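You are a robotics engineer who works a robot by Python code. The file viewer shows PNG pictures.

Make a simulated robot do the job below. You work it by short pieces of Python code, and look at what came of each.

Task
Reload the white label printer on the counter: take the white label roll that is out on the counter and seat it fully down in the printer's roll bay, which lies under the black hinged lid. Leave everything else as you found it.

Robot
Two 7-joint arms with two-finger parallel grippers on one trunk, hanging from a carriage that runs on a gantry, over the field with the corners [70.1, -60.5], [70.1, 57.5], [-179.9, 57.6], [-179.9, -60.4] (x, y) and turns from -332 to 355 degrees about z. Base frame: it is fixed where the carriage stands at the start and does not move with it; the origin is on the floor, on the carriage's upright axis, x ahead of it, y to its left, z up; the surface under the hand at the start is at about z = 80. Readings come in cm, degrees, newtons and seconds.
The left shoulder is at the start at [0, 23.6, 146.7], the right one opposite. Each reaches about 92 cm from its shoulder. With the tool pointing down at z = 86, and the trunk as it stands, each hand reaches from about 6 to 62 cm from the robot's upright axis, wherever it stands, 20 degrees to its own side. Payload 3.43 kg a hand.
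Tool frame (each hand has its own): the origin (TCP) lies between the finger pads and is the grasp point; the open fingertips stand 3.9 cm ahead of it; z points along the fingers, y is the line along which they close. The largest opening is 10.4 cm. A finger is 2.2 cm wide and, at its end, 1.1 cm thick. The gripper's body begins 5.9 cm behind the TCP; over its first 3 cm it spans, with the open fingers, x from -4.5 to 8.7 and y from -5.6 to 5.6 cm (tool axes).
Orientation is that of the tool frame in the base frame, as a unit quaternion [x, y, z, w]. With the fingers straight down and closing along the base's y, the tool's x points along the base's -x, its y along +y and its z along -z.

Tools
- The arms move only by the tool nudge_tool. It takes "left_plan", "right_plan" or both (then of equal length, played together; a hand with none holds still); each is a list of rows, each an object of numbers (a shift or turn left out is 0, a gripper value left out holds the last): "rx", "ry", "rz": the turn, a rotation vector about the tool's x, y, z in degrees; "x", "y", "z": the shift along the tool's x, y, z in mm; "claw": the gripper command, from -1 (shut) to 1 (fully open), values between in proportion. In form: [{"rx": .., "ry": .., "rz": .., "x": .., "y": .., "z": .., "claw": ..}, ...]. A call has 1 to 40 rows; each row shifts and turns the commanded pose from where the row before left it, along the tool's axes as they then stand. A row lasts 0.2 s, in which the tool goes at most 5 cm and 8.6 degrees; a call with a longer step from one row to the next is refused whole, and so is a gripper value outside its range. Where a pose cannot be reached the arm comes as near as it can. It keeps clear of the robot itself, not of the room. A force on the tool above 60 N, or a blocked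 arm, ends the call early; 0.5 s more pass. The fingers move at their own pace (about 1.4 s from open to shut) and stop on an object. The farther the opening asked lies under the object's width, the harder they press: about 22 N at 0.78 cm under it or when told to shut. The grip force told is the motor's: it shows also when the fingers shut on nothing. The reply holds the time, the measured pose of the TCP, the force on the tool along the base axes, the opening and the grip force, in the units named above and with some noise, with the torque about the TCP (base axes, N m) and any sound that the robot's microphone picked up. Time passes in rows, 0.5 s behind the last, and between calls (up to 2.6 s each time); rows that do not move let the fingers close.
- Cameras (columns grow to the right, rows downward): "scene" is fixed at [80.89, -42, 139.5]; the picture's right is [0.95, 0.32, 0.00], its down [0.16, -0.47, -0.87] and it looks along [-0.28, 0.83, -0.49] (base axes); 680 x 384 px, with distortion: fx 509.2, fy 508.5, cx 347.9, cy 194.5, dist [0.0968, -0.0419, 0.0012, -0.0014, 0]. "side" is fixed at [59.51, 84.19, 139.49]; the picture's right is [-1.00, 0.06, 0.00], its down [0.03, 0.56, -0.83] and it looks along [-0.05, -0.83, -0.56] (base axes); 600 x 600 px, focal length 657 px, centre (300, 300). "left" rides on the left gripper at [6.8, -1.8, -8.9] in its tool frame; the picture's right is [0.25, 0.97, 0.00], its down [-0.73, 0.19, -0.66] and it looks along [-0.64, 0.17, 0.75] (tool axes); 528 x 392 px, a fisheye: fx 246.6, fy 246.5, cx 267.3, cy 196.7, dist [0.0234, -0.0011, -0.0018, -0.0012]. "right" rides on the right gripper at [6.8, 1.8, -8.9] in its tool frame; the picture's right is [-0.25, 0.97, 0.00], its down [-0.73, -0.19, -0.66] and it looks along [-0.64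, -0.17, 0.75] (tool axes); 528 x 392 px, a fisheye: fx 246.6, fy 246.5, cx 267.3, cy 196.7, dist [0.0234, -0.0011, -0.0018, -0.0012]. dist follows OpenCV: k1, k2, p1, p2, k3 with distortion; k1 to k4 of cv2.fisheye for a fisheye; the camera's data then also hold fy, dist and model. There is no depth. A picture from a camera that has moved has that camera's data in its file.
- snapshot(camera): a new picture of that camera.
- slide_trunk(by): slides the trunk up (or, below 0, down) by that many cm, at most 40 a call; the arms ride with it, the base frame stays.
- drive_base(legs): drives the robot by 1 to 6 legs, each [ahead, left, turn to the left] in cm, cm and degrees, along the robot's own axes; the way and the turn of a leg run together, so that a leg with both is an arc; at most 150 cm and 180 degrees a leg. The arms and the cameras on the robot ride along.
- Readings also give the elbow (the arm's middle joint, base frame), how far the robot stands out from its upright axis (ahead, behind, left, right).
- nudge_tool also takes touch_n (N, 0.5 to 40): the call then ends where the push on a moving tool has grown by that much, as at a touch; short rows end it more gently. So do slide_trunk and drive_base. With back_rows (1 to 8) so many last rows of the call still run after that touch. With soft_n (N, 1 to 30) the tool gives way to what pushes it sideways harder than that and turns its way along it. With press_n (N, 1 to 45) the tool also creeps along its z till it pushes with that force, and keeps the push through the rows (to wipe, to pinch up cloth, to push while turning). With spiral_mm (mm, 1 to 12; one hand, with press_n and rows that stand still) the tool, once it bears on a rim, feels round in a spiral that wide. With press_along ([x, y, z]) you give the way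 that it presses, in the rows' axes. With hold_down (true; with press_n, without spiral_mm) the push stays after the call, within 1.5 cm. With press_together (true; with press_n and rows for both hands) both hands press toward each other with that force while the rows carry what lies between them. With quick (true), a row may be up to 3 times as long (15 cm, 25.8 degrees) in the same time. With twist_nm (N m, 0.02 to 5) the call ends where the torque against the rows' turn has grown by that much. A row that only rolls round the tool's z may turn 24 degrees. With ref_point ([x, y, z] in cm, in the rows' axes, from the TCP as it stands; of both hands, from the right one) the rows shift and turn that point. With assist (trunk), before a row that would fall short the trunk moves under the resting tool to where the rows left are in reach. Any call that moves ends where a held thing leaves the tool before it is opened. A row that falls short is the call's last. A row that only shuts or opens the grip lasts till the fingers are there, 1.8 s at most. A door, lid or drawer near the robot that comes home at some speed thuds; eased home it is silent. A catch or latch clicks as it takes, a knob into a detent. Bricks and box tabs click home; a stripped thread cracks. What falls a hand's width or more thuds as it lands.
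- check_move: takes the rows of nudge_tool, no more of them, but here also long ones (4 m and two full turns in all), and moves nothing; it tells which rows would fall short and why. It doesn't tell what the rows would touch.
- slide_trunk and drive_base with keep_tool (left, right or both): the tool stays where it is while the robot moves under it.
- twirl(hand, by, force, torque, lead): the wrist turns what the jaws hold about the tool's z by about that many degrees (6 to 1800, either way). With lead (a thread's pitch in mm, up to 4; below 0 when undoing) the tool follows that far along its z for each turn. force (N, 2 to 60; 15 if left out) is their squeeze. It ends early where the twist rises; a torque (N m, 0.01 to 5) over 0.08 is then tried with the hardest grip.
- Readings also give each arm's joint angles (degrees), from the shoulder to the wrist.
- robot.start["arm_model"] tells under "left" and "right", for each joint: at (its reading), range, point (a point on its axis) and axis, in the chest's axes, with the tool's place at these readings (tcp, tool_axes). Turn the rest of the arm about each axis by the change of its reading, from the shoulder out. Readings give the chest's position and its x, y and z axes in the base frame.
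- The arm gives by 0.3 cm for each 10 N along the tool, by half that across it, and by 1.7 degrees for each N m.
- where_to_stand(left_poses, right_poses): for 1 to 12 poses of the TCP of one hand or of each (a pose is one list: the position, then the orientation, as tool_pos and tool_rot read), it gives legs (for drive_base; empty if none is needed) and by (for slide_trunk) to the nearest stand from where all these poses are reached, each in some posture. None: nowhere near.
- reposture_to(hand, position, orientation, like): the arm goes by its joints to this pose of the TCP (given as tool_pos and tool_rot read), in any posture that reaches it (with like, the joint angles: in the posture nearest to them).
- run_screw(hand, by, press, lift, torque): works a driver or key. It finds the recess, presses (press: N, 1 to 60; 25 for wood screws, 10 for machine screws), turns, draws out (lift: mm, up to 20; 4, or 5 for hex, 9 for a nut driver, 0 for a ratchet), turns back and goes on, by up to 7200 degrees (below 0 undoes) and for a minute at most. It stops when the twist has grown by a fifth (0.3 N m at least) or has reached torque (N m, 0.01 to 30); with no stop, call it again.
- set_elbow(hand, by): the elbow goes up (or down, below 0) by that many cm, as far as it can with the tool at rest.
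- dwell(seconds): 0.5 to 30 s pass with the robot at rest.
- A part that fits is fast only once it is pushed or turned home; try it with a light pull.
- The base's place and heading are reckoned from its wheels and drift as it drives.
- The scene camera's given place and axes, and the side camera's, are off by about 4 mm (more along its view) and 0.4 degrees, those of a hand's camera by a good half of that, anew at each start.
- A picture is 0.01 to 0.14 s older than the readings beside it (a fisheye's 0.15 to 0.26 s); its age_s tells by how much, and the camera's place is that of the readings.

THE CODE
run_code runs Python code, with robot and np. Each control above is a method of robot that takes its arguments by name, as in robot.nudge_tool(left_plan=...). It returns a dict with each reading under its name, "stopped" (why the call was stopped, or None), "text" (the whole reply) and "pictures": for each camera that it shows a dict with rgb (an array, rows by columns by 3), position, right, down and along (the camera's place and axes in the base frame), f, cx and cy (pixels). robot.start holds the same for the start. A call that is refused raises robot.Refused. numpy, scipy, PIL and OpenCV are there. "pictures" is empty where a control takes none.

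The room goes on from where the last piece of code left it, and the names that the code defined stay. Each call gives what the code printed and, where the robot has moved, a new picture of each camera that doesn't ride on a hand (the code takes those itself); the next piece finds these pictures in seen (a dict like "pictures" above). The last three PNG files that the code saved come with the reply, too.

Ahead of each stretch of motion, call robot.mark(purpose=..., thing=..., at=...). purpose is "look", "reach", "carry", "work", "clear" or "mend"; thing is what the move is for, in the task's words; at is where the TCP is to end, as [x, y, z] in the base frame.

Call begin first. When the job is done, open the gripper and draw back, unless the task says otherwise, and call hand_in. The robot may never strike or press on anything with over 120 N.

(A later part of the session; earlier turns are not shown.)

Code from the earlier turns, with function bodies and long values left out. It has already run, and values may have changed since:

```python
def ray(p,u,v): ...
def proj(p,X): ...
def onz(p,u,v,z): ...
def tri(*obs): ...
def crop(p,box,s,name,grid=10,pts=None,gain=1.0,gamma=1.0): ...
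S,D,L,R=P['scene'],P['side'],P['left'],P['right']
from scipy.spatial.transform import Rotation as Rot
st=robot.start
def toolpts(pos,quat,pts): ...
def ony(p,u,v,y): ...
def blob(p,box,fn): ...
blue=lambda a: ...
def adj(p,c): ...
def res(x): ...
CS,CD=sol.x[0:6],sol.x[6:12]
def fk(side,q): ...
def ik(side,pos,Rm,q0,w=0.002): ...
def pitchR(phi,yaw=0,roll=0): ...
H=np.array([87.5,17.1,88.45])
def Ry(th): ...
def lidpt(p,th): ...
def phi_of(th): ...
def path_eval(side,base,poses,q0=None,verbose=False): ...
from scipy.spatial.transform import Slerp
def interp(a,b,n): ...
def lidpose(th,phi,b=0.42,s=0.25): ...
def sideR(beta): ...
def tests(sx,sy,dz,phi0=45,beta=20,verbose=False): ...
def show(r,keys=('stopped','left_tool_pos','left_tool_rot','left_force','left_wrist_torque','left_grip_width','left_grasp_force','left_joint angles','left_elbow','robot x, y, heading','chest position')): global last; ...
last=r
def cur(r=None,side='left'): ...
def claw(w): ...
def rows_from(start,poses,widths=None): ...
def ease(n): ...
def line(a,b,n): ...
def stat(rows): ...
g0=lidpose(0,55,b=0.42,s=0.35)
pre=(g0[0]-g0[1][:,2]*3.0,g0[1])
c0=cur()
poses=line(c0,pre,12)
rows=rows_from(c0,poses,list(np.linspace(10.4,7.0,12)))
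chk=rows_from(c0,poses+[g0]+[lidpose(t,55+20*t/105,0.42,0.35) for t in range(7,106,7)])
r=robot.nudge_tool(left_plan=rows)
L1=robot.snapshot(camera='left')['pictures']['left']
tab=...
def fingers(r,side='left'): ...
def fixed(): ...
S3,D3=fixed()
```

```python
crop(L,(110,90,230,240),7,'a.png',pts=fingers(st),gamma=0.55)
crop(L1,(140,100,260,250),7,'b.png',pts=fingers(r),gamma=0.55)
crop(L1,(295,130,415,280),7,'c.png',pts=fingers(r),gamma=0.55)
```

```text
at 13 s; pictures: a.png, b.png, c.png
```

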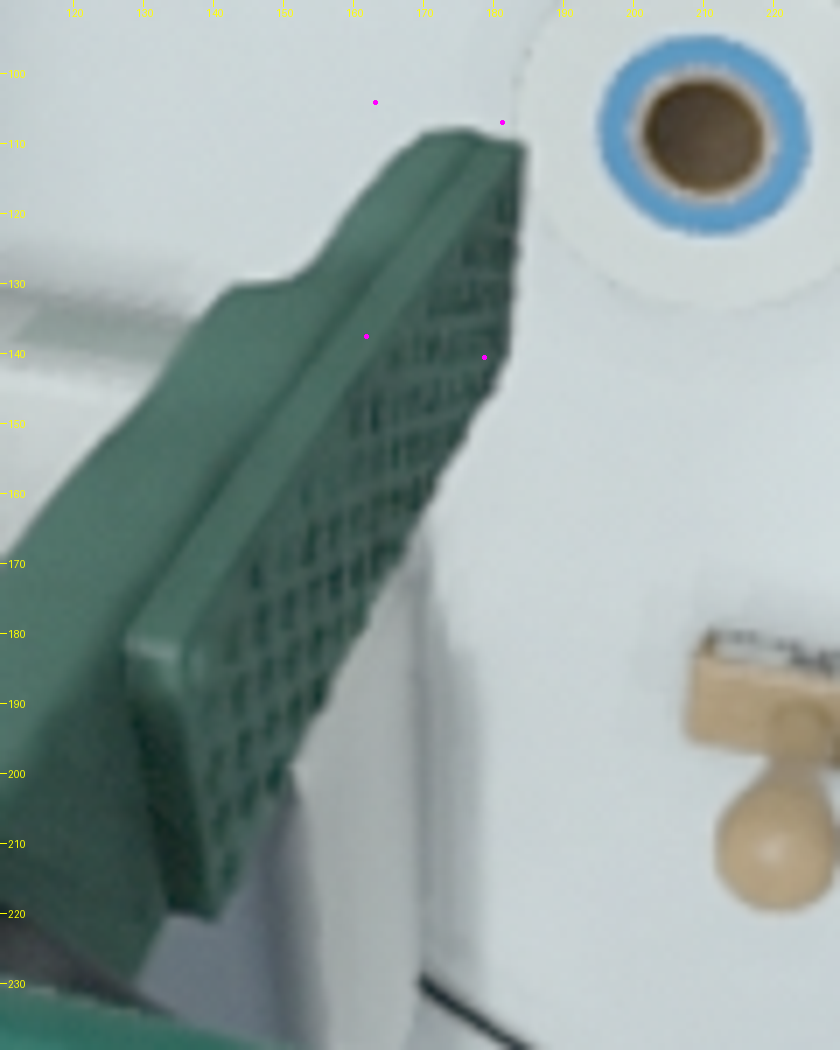

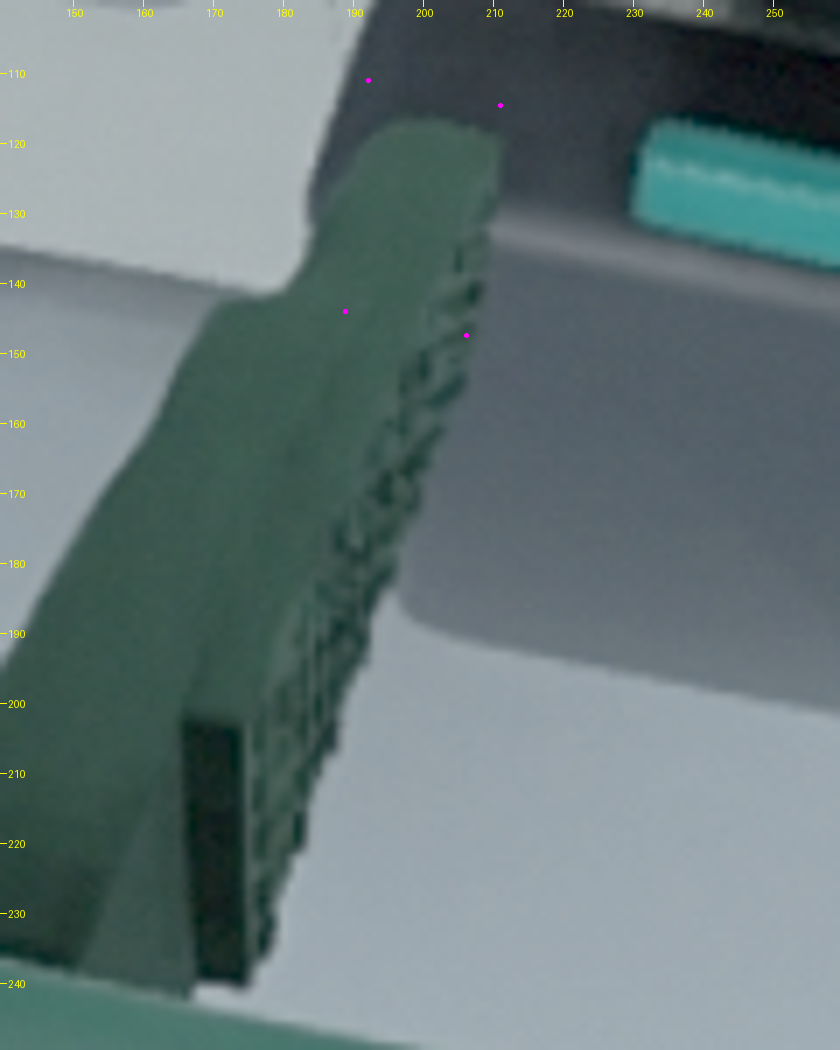

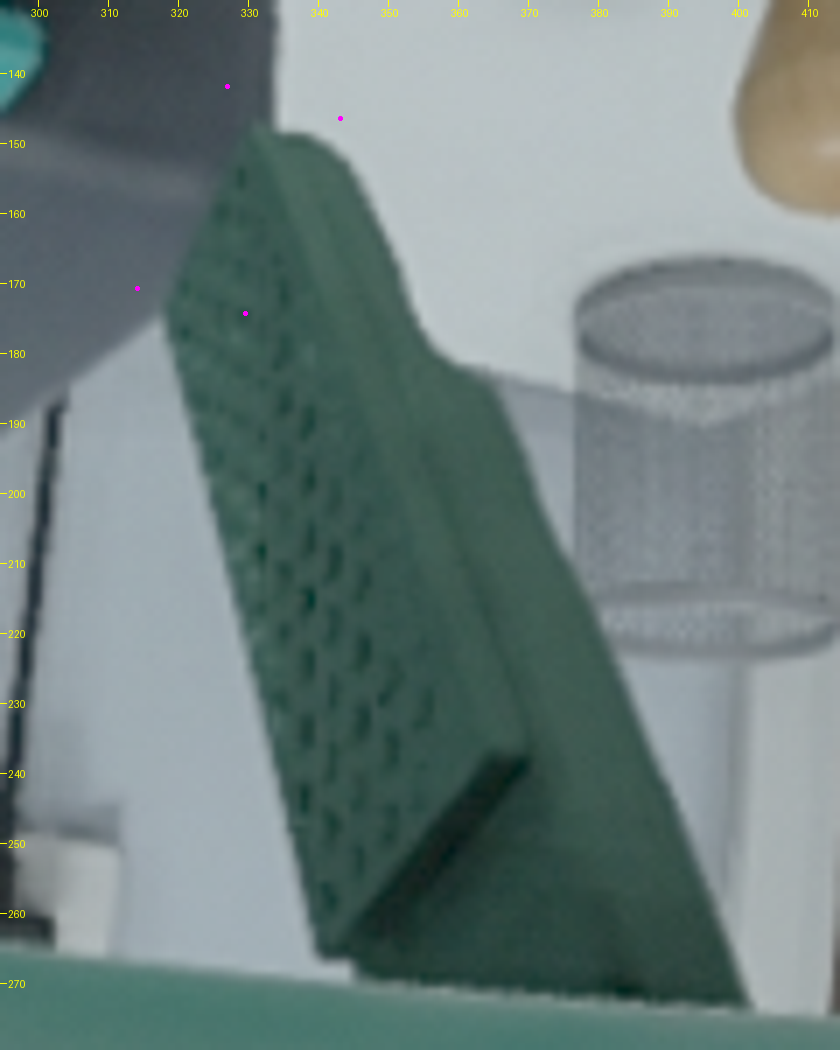

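```python
def intool(p,rd,u,v,x,side='left'):
    o,d=ray(p,u,v); c,Rm=cur(rd,side); o=Rm.T@(o-c); d=Rm.T@d
    return (o+d*(x-o[0])/d[0]).round(2)
print('open  -y tip',intool(L,st,184.5,110,1.0),intool(L,st,182,141,-1.0),'pad rear',intool(L,st,136.5,182.5,1.0),intool(L,st,140.5,220.5,-1.0))
print('open  +y tip',intool(L,st,352,149.5,1.0),intool(L,st,339.5,175.5,-1.0))
print('7cm -y tip',intool(L1,r,211.3,119,1.0),'pad rear',intool(L1,r,174.5,202.5,1.0),intool(L1,r,175,240.5,-1.0))
print('7cm +y tip',intool(L1,r,331,147.3,1.0),intool(L1,r,317.8,174,-1.0),'rear',intool(L1,r,365.5,236,1.0),intool(L1,r,340,266,-1.0))
# fixed views: fingertip corners on the known y planes
c,Rm=cur(r)
for nm,p,uv,y in[('D near',D3,(207.5,321.5),4.5),('D near',D3,(222,329.5),4.5),('D far',D3,(211.3,284.3),-3.48),('D far',D3,(225,291.7),-3.48),('S near',S3,(360.7,280),-4.5),('S near',S3,(372,275),-4.5),('S far',S3,(375.7,248.5),3.48),('S far',S3,(386.5,244),3.48)]:
    print(nm,(Rm.T@(ony(p,*uv,c[1]+y)-c)).round(2))
```

```text
open  -y tip [ 1.   -4.97  3.8 ] [-1.   -4.95  3.76] pad rear [ 1.   -4.88 -2.74] [-1.   -4.94 -2.73]
open  +y tip [1.   5.11 3.8 ] [-1.    5.14  3.74]
7cm -y tip [ 1.   -3.37  3.53] pad rear [ 1.   -3.37 -3.28] [-1.   -3.36 -3.33]
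7cm +y tip [1.   3.69 3.51] [-1.    3.61  3.44] rear [ 1.    3.71 -3.26] [-1.    3.57 -3.34]
D near [-1.    4.5   3.27]
D near [1.03 4.51 3.33]
D far [-0.98 -3.48  3.25]
D far [ 1.05 -3.47  3.25]
S near [ 1.   -4.49  3.22]
S near [-1.09 -4.5   3.08]
S far [1.   3.49 3.2 ]
S far [-1.07  3.48  3.17]
at 13 s; pictures: none, as the robot has not moved
```

```python
G=np.array([67.5,17.04,91.05]); TZ=3.0
def lidpose(th,phi,b=0.42,s=0.35):
    Rm=pitchR(phi); return lidpt(G,th)-Rm[:,2]*(TZ-b)+Rm[:,0]*s,Rm
g0=lidpose(0,55)
c0=cur(r); rows=rows_from(c0,line(c0,g0,5),list(np.linspace(6.6,5.7,5))); stat(rows)
r=robot.nudge_tool(left_plan=rows,touch_n=5); show(r); print(g0[0])
L4=robot.snapshot(camera='left')['pictures']['left']; S4,D4=fixed()
def fingers(r,tz,side='left'):
    w=r[side+'_grip_width']/2
    return toolpts(r[side+'_tool_pos'],r[side+'_tool_rot'],[[sx*1.0,sy*ww,tz] for sx in(-1,1) for sy in(-1,1) for ww in (w,w+1.0)])
crop(L4,(150,60,400,280),4,'a.png',grid=20,pts=np.vstack([tab,fingers(r,3.1)]),gamma=0.7)
crop(D4,(170,270,260,370),9,'b.png',pts=np.vstack([tab,fingers(r,3.1)]),gamma=0.7)
crop(S4,(345,230,425,320),10,'c.png',pts=np.vstack([tab,fingers(r,3.1)]),gamma=0.7)
```

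```text
5 rows; max step 9.7 mm 0.1 deg
stopped None
left_tool_pos [65.88, 17.13, 92.94]
left_tool_rot [0.005, 0.954, 0.001, 0.3]
left_force [0.0, -0.7, 0.5]
left_wrist_torque [-0.02, -0.02, -0.01]
left_grip_width 5.63
left_grasp_force 0.0
left_joint angles [42.7, -27.1, 17.6, 118.4, 152.9, 88.1, 155.7]
left_elbow [16.56, 18.38, 101.76]
robot x, y, heading [6.27, 1.34, -45.0]
chest position [6.48, 1.63, 132.82]
[65.73346958 17.04       92.96266052]
at 16 s; pictures: scene, side, a.png, b.png, c.png
```

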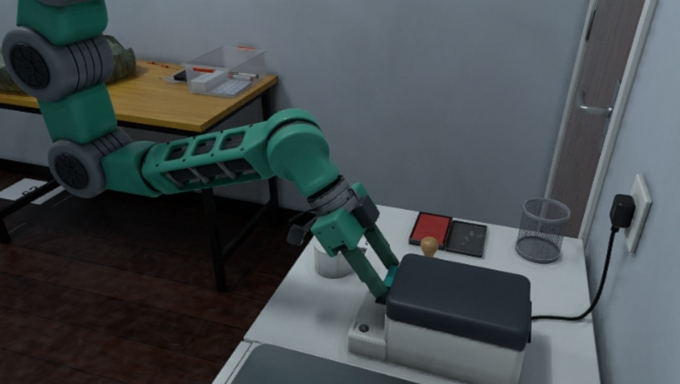

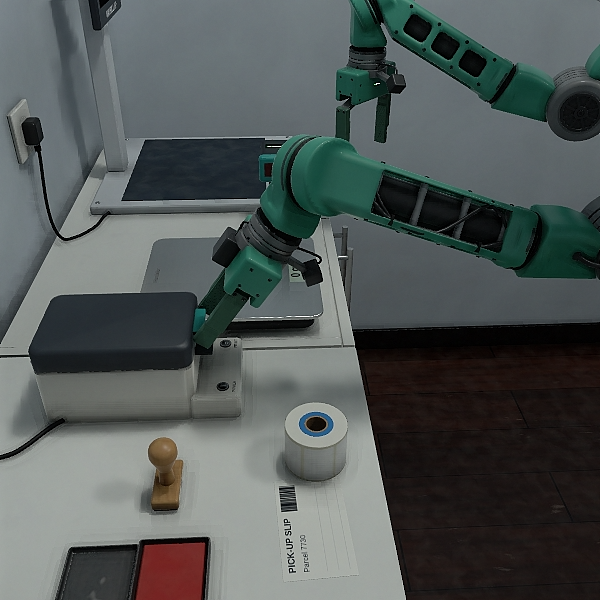

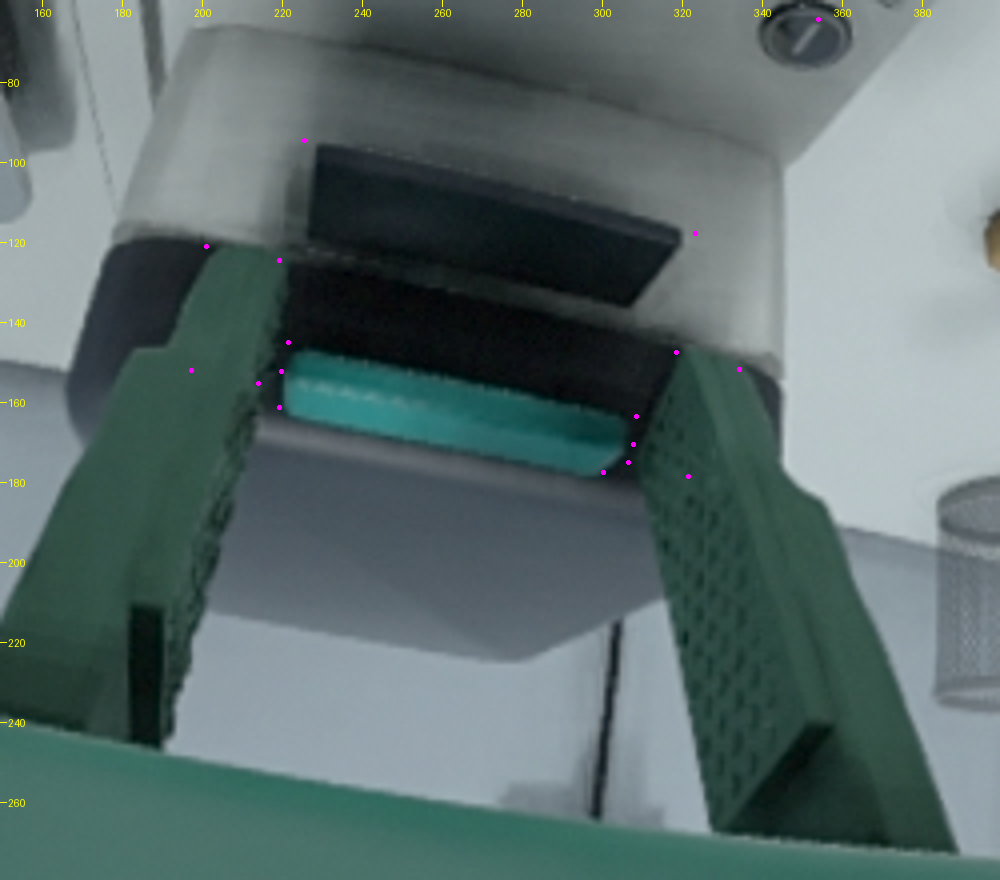

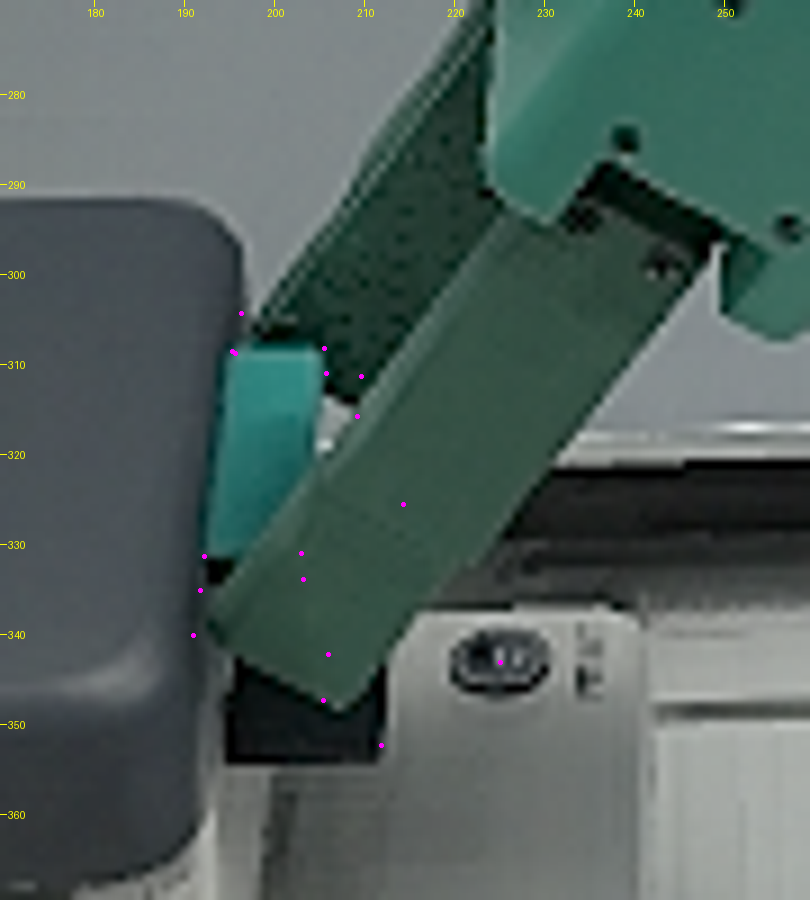

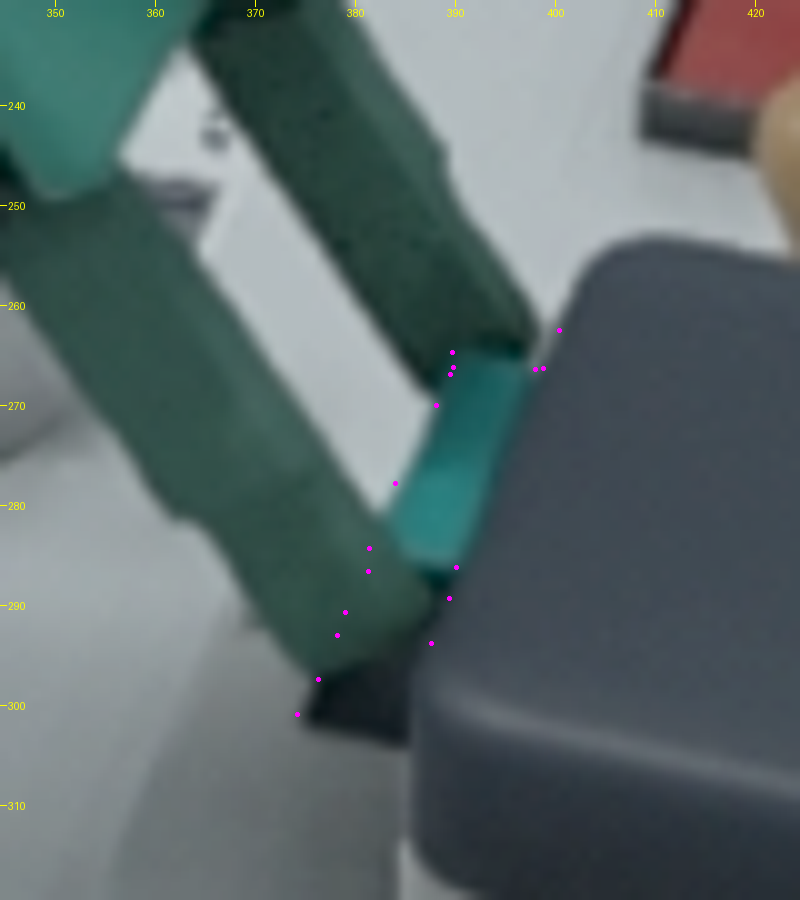

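```python
print('pad rear',intool(L4,r,190.3,210.5,1.0),intool(L4,r,353.5,240,1.0))
robot.mark(purpose='work',thing='black hinged lid',at=[float(v) for v in lidpose(100,74)[0].round(1)])
r=robot.nudge_tool(left_plan=[dict(z=1.5,y=-0.5,claw=claw(4.15)),dict(claw=claw(4.15)),dict(),dict()]); show(r,('stopped','left_tool_pos','left_force','left_grip_width','left_grasp_force'))
if 4.3<r['left_grip_width']<5.2 and r['left_grasp_force']>6:
    c0=cur(r)
    # pinch point in the tool frame, kept through the arc
    Gt=np.array([-0.35,0,2.38]); G=c0[0]+c0[1]@Gt; print('G',G)
    def lidpose(th,phi=None):
        phi=55+20*th/105 if phi is None else phi
        Rm=pitchR(phi); return lidpt(G,th)-Rm@Gt,Rm
    ths=[1,2.5,4.5,7,10,13,16,19,22,25,28,31,33.5,35]
    rows=rows_from(c0,[lidpose(t) for t in ths]); stat(rows)
    r=robot.nudge_tool(left_plan=rows,touch_n=14); print(r['text']); last=r
    print(lidpose(35)[0])
    L5=robot.snapshot(camera='left')['pictures']['left']; S5,D5=fixed()
    crop(L5,(0,0,528,392),2,'a.png',grid=20,gamma=0.7)
    crop(D5,(0,200,260,440),4,'b.png',gamma=0.7)
    crop(S5,(340,150,560,384),4,'c.png',gamma=0.7)
```

```text
pad rear [ 1.   -2.76 -3.4 ] [ 1.    3.09 -3.46]
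stopped None
left_tool_pos [65.98, 17.07, 92.78]
left_force [0.0, 0.2, 0.3]
left_grip_width 5.0
left_grasp_force 21.4
G [67.62915372 17.06818334 91.02866088]
14 rows; max step 10.7 mm 0.6 deg
clock: 22.2
left_tool_pos: [71.06, 17.1, 103.83]
left_tool_rot: [-0.002, 0.97, -0.003, 0.243]
left_force: [0.2, -3.3, -1.9]
left_wrist_torque: [0.02, 0.18, 0.01]
left_grip_width: 5.0
left_grasp_force: 22.1
left_joint angles: [43.2, -12.1, 31.4, 107.9, 136.9, 122.9, 139.0]
left_elbow: [28.68, 18.31, 103.24]
right_tool_pos: [41.43, -30.92, 98.51]
right_tool_rot: [0.382, 0.924, 0.0, 0.0]
right_force: [-0.3, 0.7, 0.2]
right_wrist_torque: [-0.01, 0.0, 0.02]
right_grip_width: 10.4
right_grasp_force: 0.0
right_joint angles: [-28.0, 34.1, -11.7, 94.9, 108.2, 161.4, 136.1]
right_elbow: [7.65, -20.54, 106.04]
left joints allow a turn about the tool's z of: [320.0, -30.0]
trunk travel left (down, up): [-34.0, 30.0]
robot x, y, heading: [6.28, 1.34, -45.0]
stands out: [53.9, 10.8, 60.7, 33.2]
chest position: [6.48, 1.59, 132.81]
chest axes: [[0.7087, -0.7055, 0.0003], [0.7055, 0.7087, -0.0002], [0.0, 0.0004, 1.0]]
[ 71.2641954   17.06818334 103.88853371]
at 22 s; pictures: scene, side, a.png, b.png, c.png
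```

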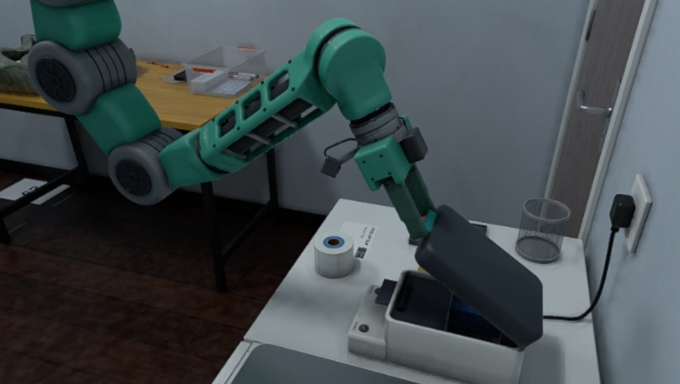

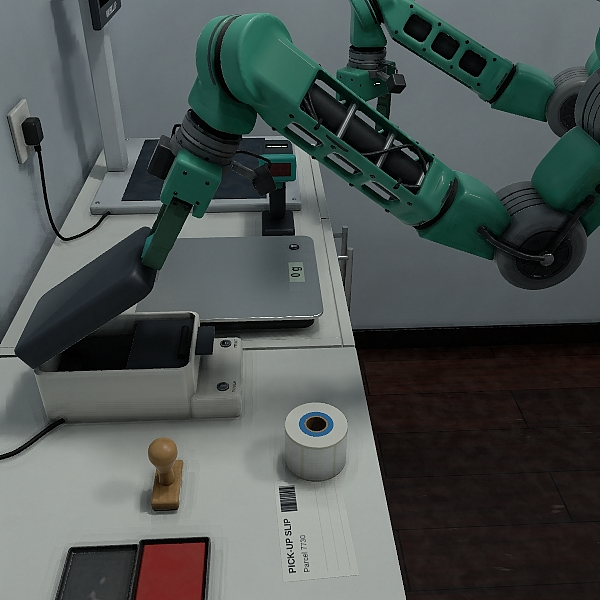

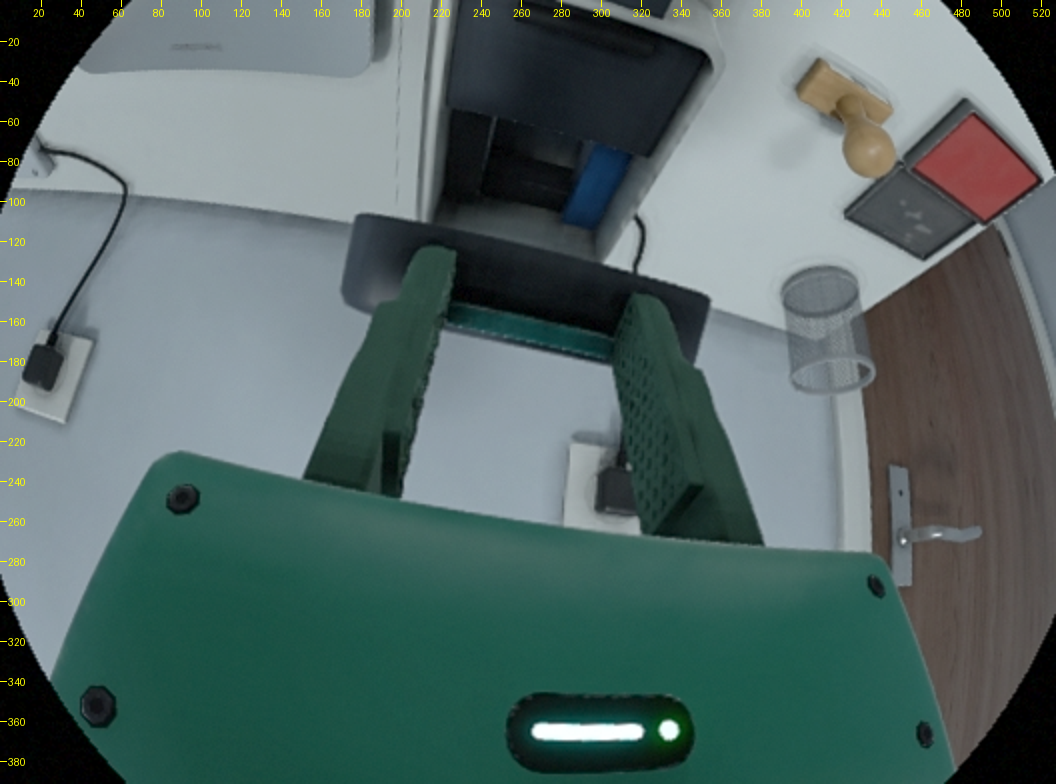

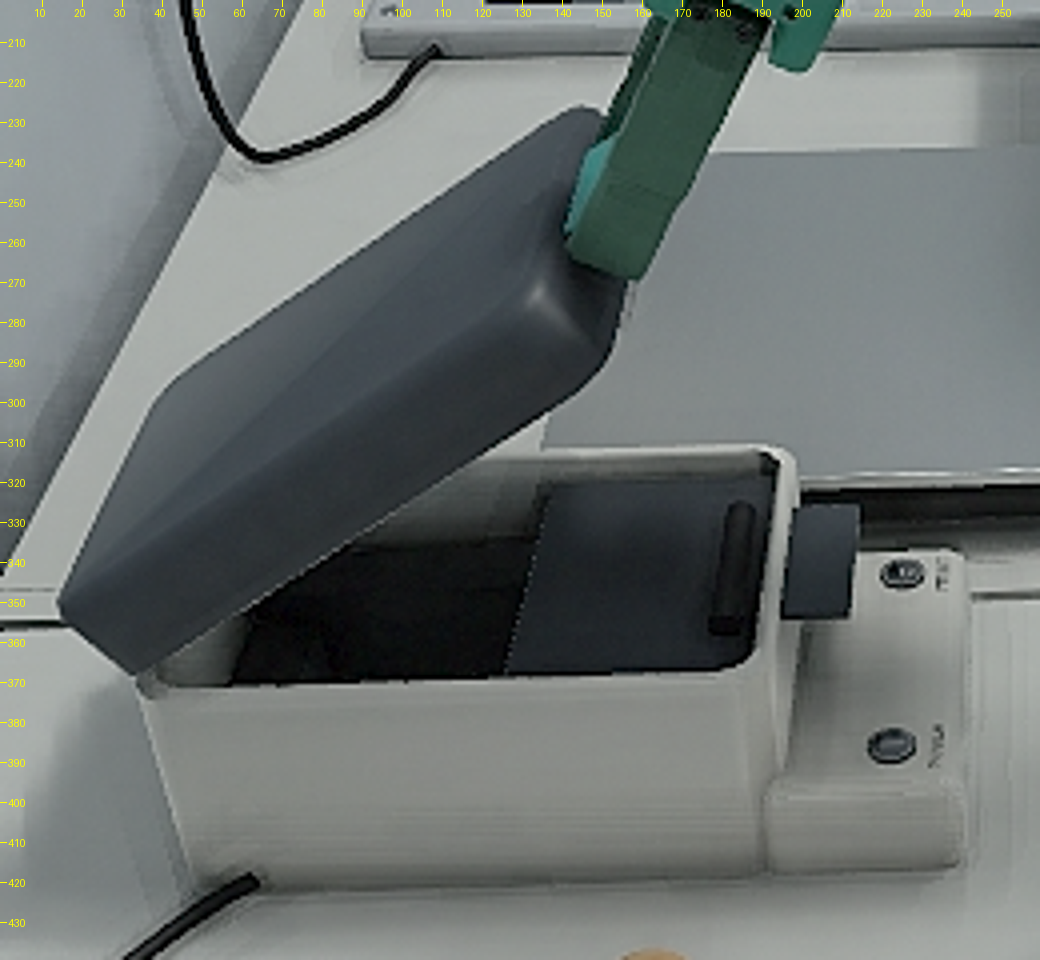

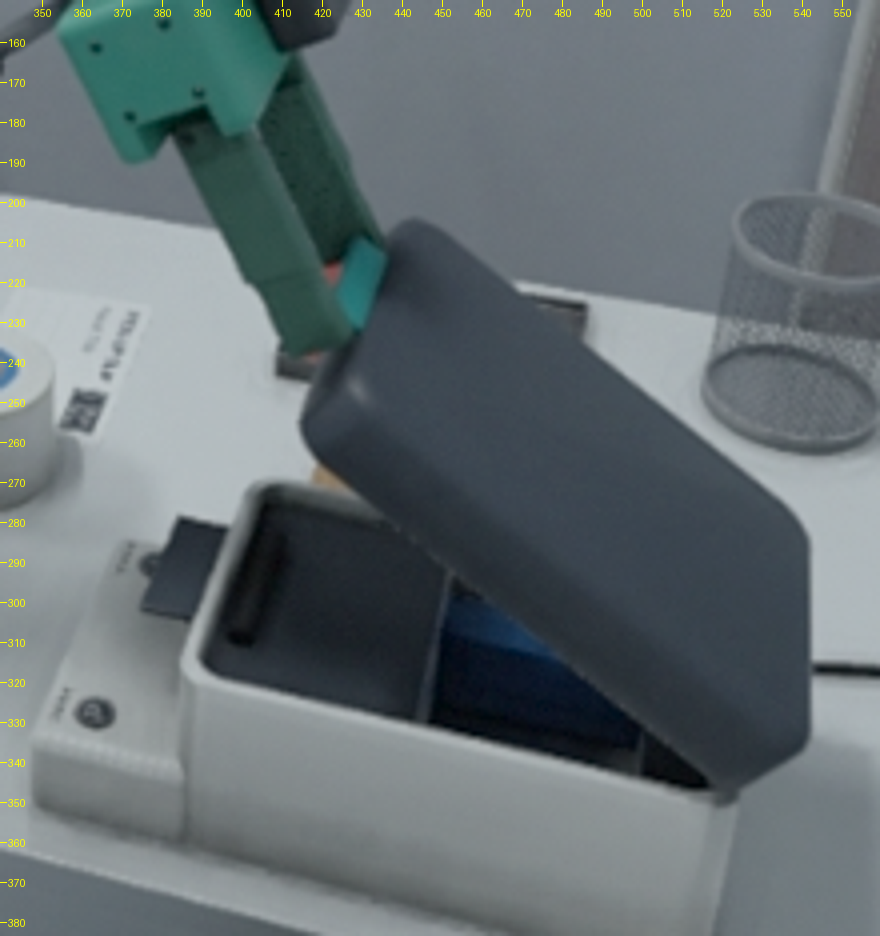

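```python
crop(L5,(200,0,370,140),7,'a.png',grid=10,gamma=0.45)
crop(S5,(590,160,670,270),7,'b.png',grid=10,gamma=0.7)
crop(L5,(260,200,340,280),8,'c.png',grid=10,gamma=0.7)
print('plug',tri((S5,621,210),(L5,309,244)))
print('plate low corner', tri((S5,627,250),(L5,284,221)),tri((S5,633,254),(L5,284,221)))
print('other outlet',tri((D5,33,131),(L5,20,182)), tri((D5,20,165),(L5,24,163)),tri((D5,20,165),(L5,47,169)))
```

```text
plug (array([ 97.67,  30.  , 100.77]), [0.18, 0.18])
plate low corner (array([98.75, 25.6 , 97.24]), [0.06, 0.06]) (array([99.63, 25.77, 96.84]), [0.09, 0.09])
other outlet (array([ 97.33, -23.85, 101.06]), [0.12, 0.12]) (array([102.38, -29.45,  94.5 ]), [1.44, 1.44]) (array([ 99.24, -19.84,  96.81]), [0.09, 0.09])
at 22 s; pictures: a.png, b.png, c.png
```

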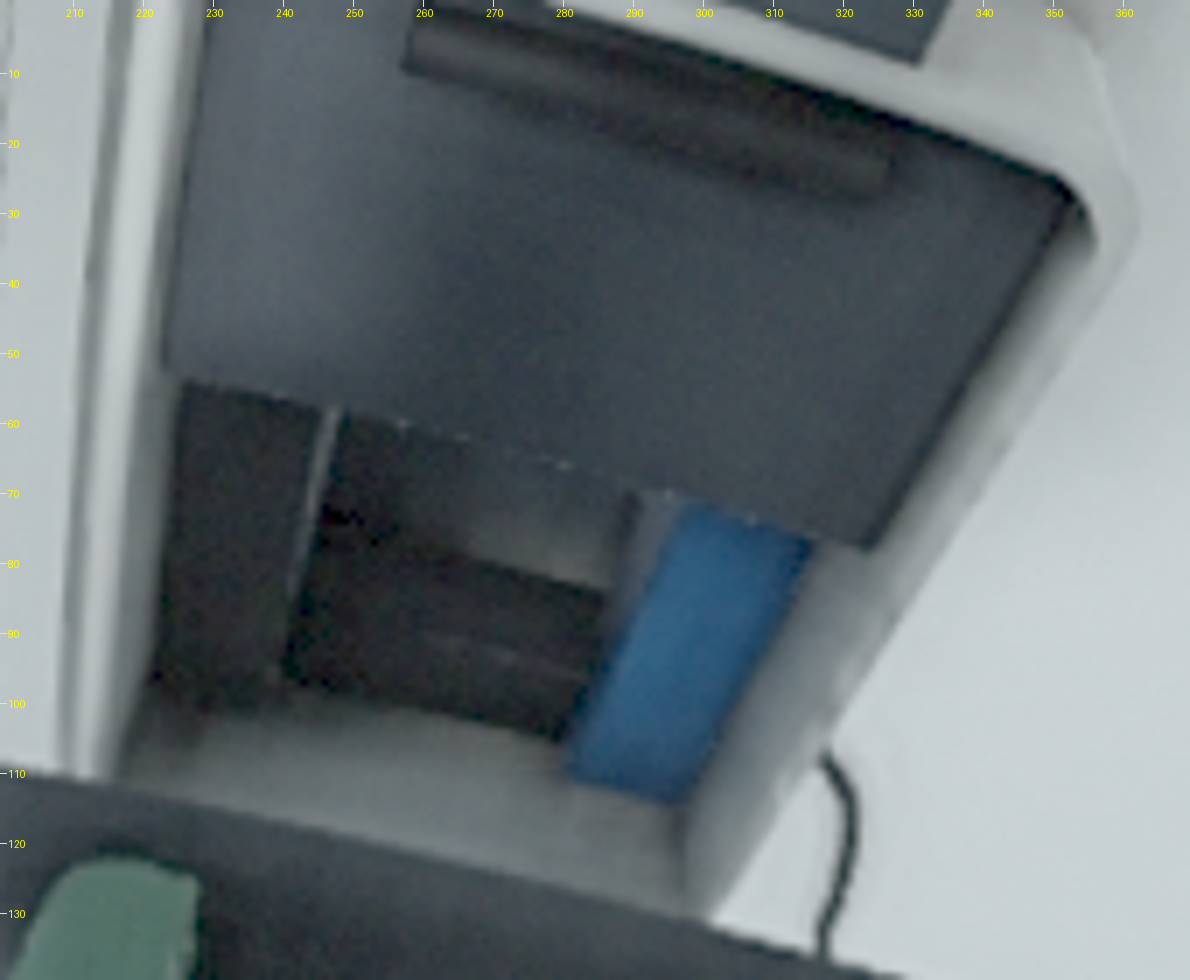

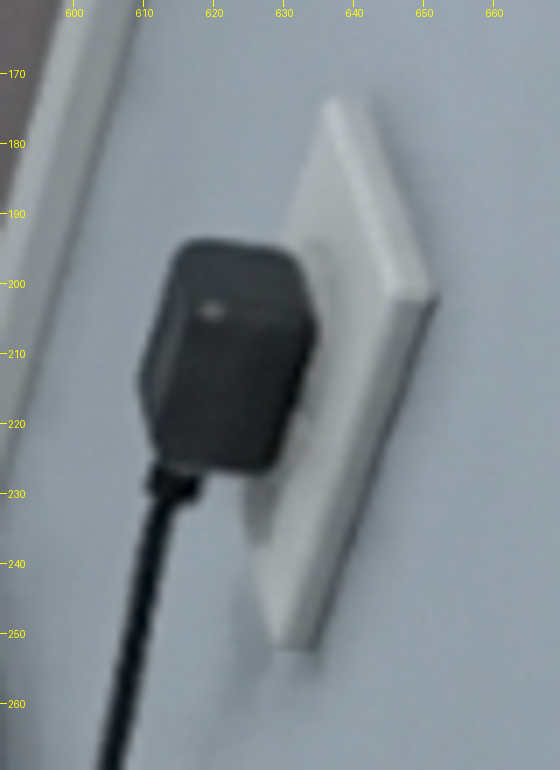

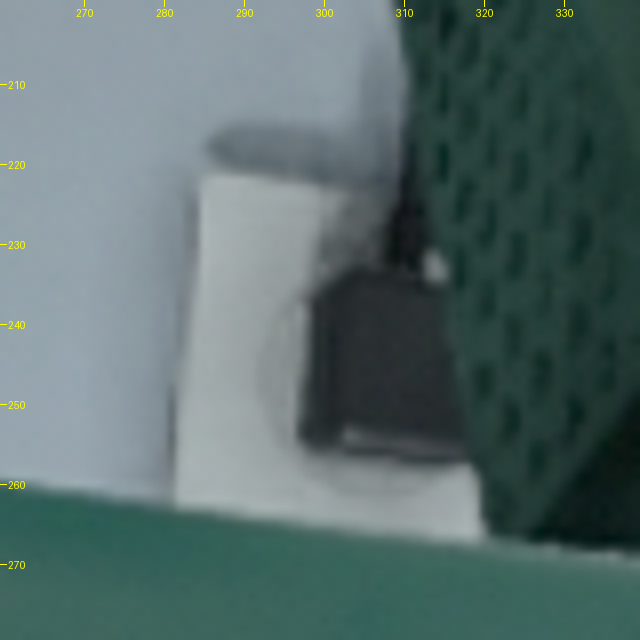

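```python
G[1]-=0.06
a=lidpose(35); a=(a[0]+[0,0.06,0],a[1])
ths=35+47*ease(16)
rows=rows_from(a,[lidpose(t) for t in ths]); stat(rows)
r=robot.nudge_tool(left_plan=rows); show(r); print(lidpose(82)[0])
L6=robot.snapshot(camera='left')['pictures']['left']; S6,D6=fixed()
crop(L6,(0,0,528,392),2,'a.png',grid=20,gamma=0.7)
crop(D6,(0,150,260,440),4,'b.png',gamma=0.6)
crop(S6,(370,120,620,384),4,'c.png',gamma=0.6)
```

```text
16 rows; max step 13.1 mm 0.7 deg
stopped None
left_tool_pos [86.04, 17.11, 110.87]
left_tool_rot [-0.004, 0.987, -0.001, 0.163]
left_force [-2.4, -2.6, 5.1]
left_wrist_torque [0.07, 0.5, 0.07]
left_grip_width 5.0
left_grasp_force 22.3
left_joint angles [43.7, 26.8, 30.5, 67.4, 129.5, 134.6, 131.4]
left_elbow [45.95, 17.9, 112.64]
robot x, y, heading [6.27, 1.34, -45.0]
chest position [6.48, 1.61, 132.82]
[ 86.16811452  17.00818334 110.61533077]
at 26 s; pictures: scene, side, a.png, b.png, c.png
```

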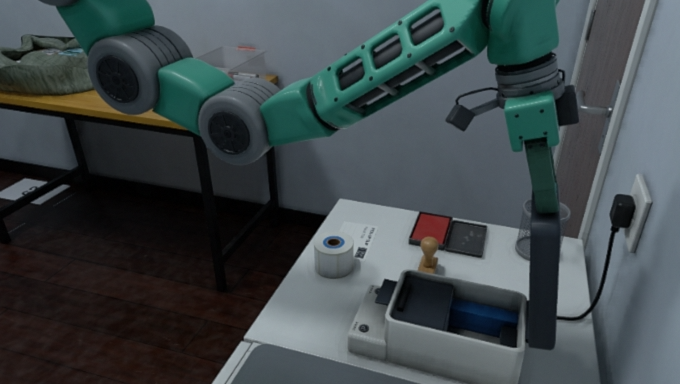

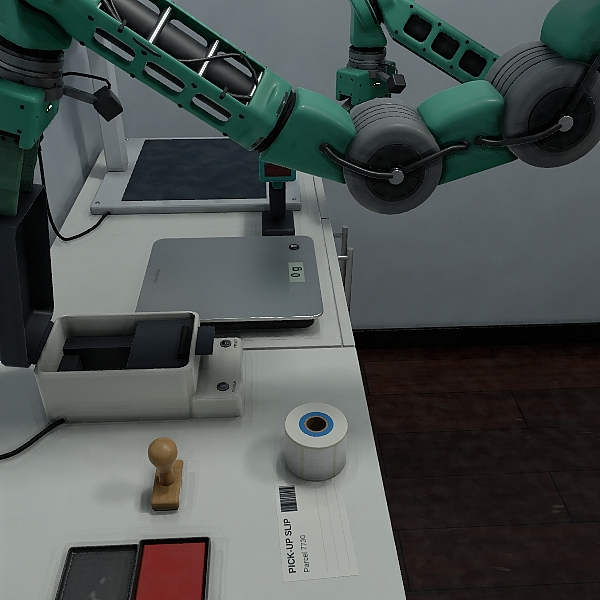

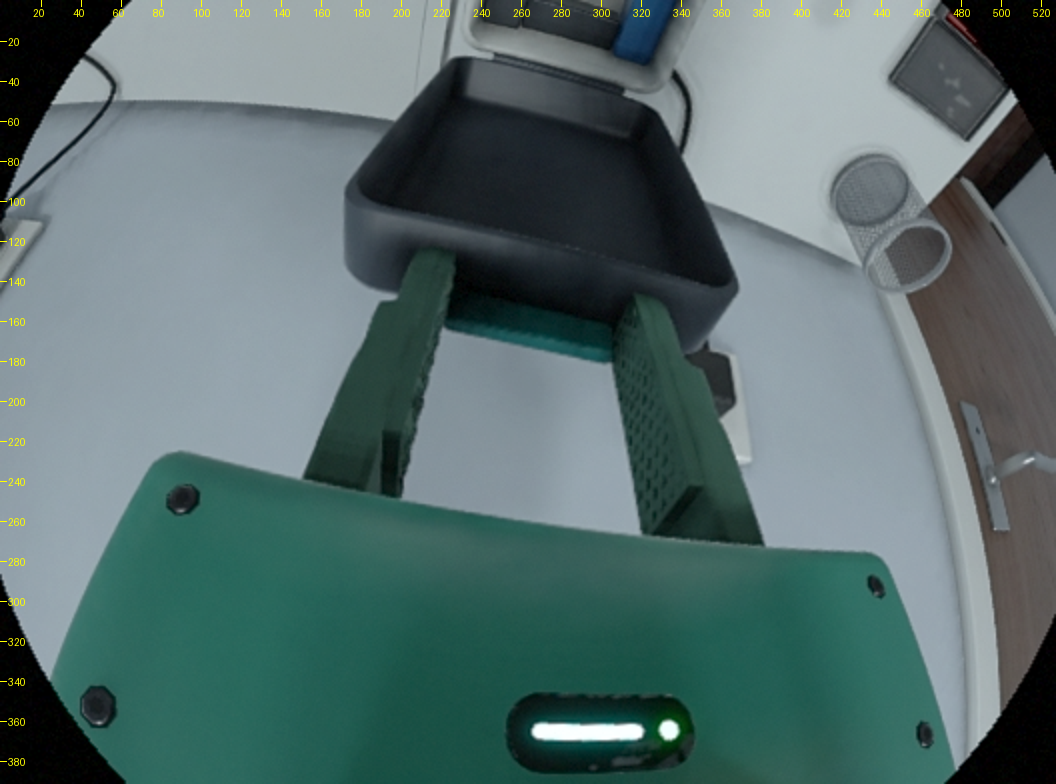

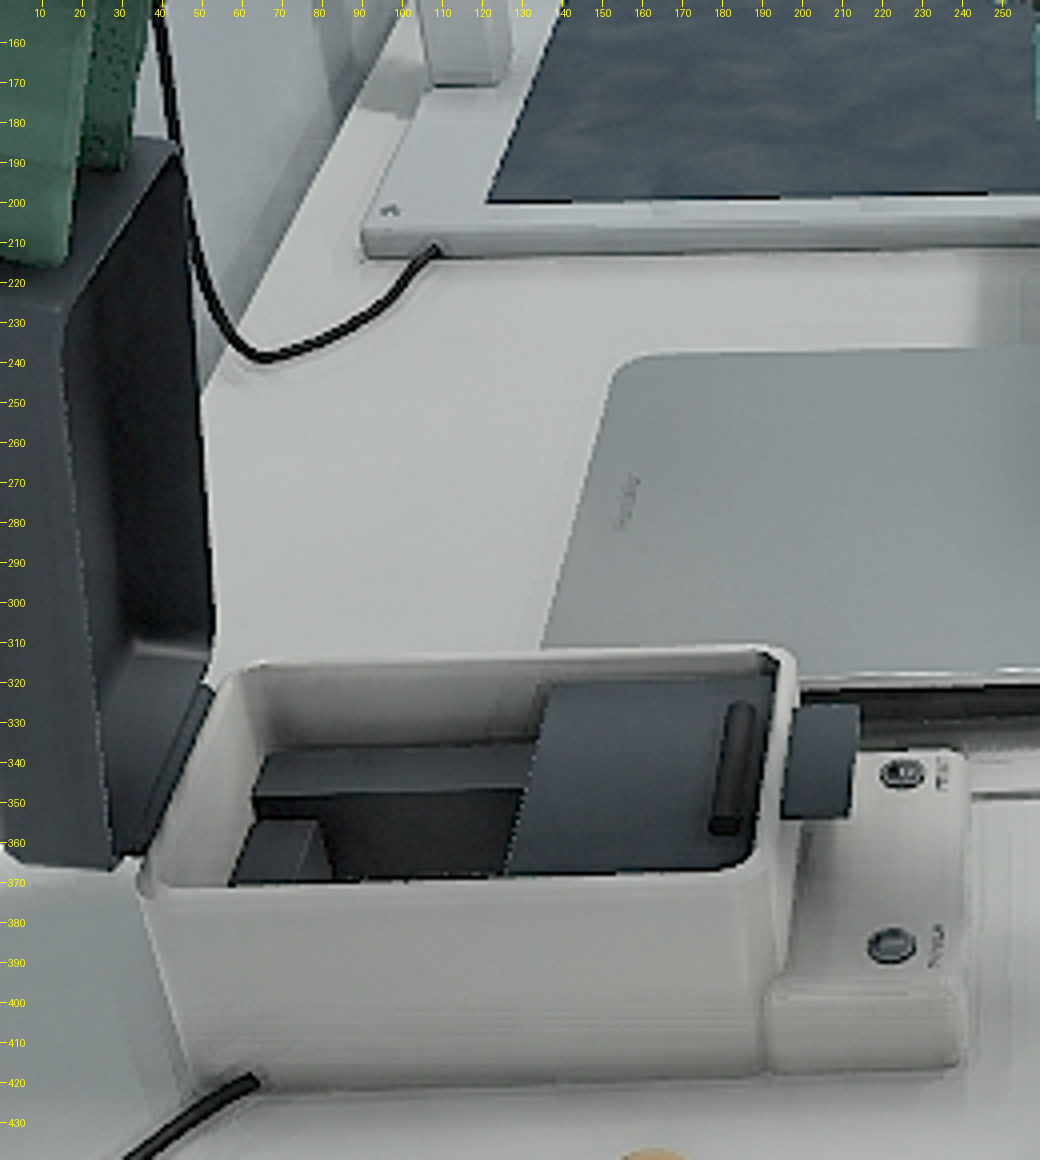

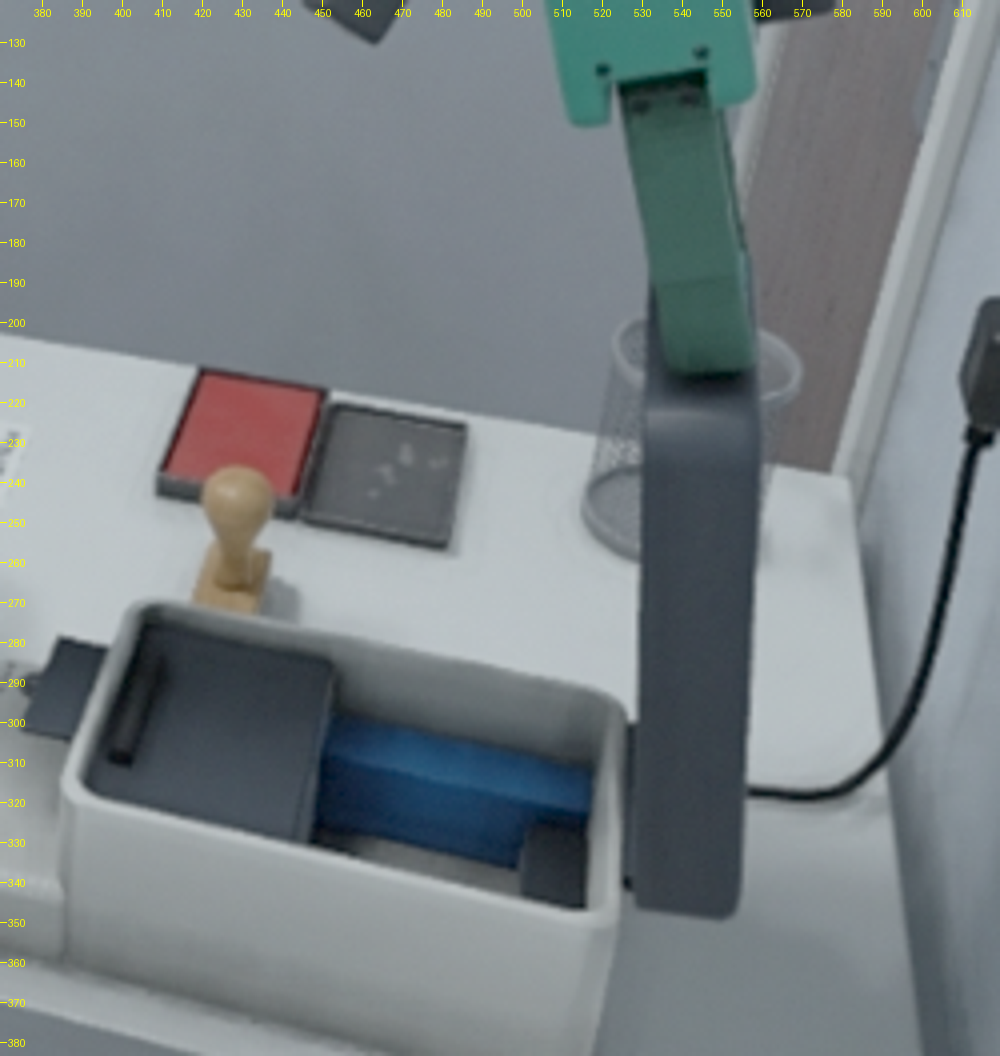

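```python
def lidpose2(th):
    p,Rm=lidpose(th); u=lidpt(G,th)-H; u[1]=0; u/=np.linalg.norm(u)
    e=np.interp(th,[82,86,106],[0,0.2,0.5])
    return p+u*e,Rm
ths=np.arange(83.2,106.1,1.2)
rows=rows_from(lidpose(82),[lidpose2(t) for t in ths]); stat(rows)
print(robot.check_move(left_plan=rows)['text'])
r=robot.nudge_tool(left_plan=rows,touch_n=3); print(r['text']); last=r
def lidangle(r):
    c,Rm=cur(r); g=c+Rm@Gt-H; g0=G-H
    return np.degrees(np.arctan2(g[2],-g[0])-np.arctan2(g0[2],-g0[0])), np.hypot(g[0],g[2])-np.hypot(g0[0],g0[2])
print(r['stopped'],lidangle(r))
L7=robot.snapshot(camera='left')['pictures']['left']; S7,D7=fixed()
crop(L7,(0,0,528,392),2,'a.png',grid=20,gamma=0.7)
crop(S7,(370,120,680,384),4,'c.png',gamma=0.6)
```

```text
20 rows; max step 4.4 mm 0.2 deg
every row is in reach
clock: 29.6
left_tool_pos: [92.33, 16.97, 110.57]
left_tool_rot: [-0.004, 0.992, 0.0, 0.13]
left_force: [0.3, -1.3, 1.9]
left_wrist_torque: [-0.02, 0.08, 0.23]
left_grip_width: 5.0
left_grasp_force: 22.2
left_joint angles: [43.8, 46.5, 19.4, 49.4, 135.7, 125.1, 137.6]
left_elbow: [51.3, 17.64, 118.68]
right_tool_pos: [41.52, -30.8, 98.56]
right_tool_rot: [0.382, 0.924, 0.0, 0.0]
right_force: [0.3, -0.4, 0.2]
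right_wrist_torque: [0.0, 0.01, -0.02]
right_grip_width: 10.4
right_grasp_force: 0.0
right_joint angles: [-28.0, 34.1, -11.7, 94.9, 108.1, 161.4, 136.1]
right_elbow: [7.88, -20.7, 105.8]
left joints allow a turn about the tool's z of: [320.0, -30.0]
trunk travel left (down, up): [-34.1, 29.9]
robot x, y, heading: [6.28, 1.34, -45.0]
stands out: [54.4, 10.0, 76.1, 33.1]
chest position: [6.52, 1.64, 132.81]
chest axes: [[0.7088, -0.7054, 0.0003], [0.7054, 0.7088, 0.0003], [-0.0005, 0.0, 1.0]]
stopped in row 17 (left hand): the force on the tool changed by as much as was asked; the commanded pose now lies on the row's line, as far along as the tool got
stopped in row 17 (left hand): the force on the tool changed by as much as was asked; the commanded pose now lies on the row's line, as far along as the tool got (np.float64(98.79768047074214), np.float64(0.6954735507639924))
at 30 s; pictures: scene, side, a.png, c.png
```

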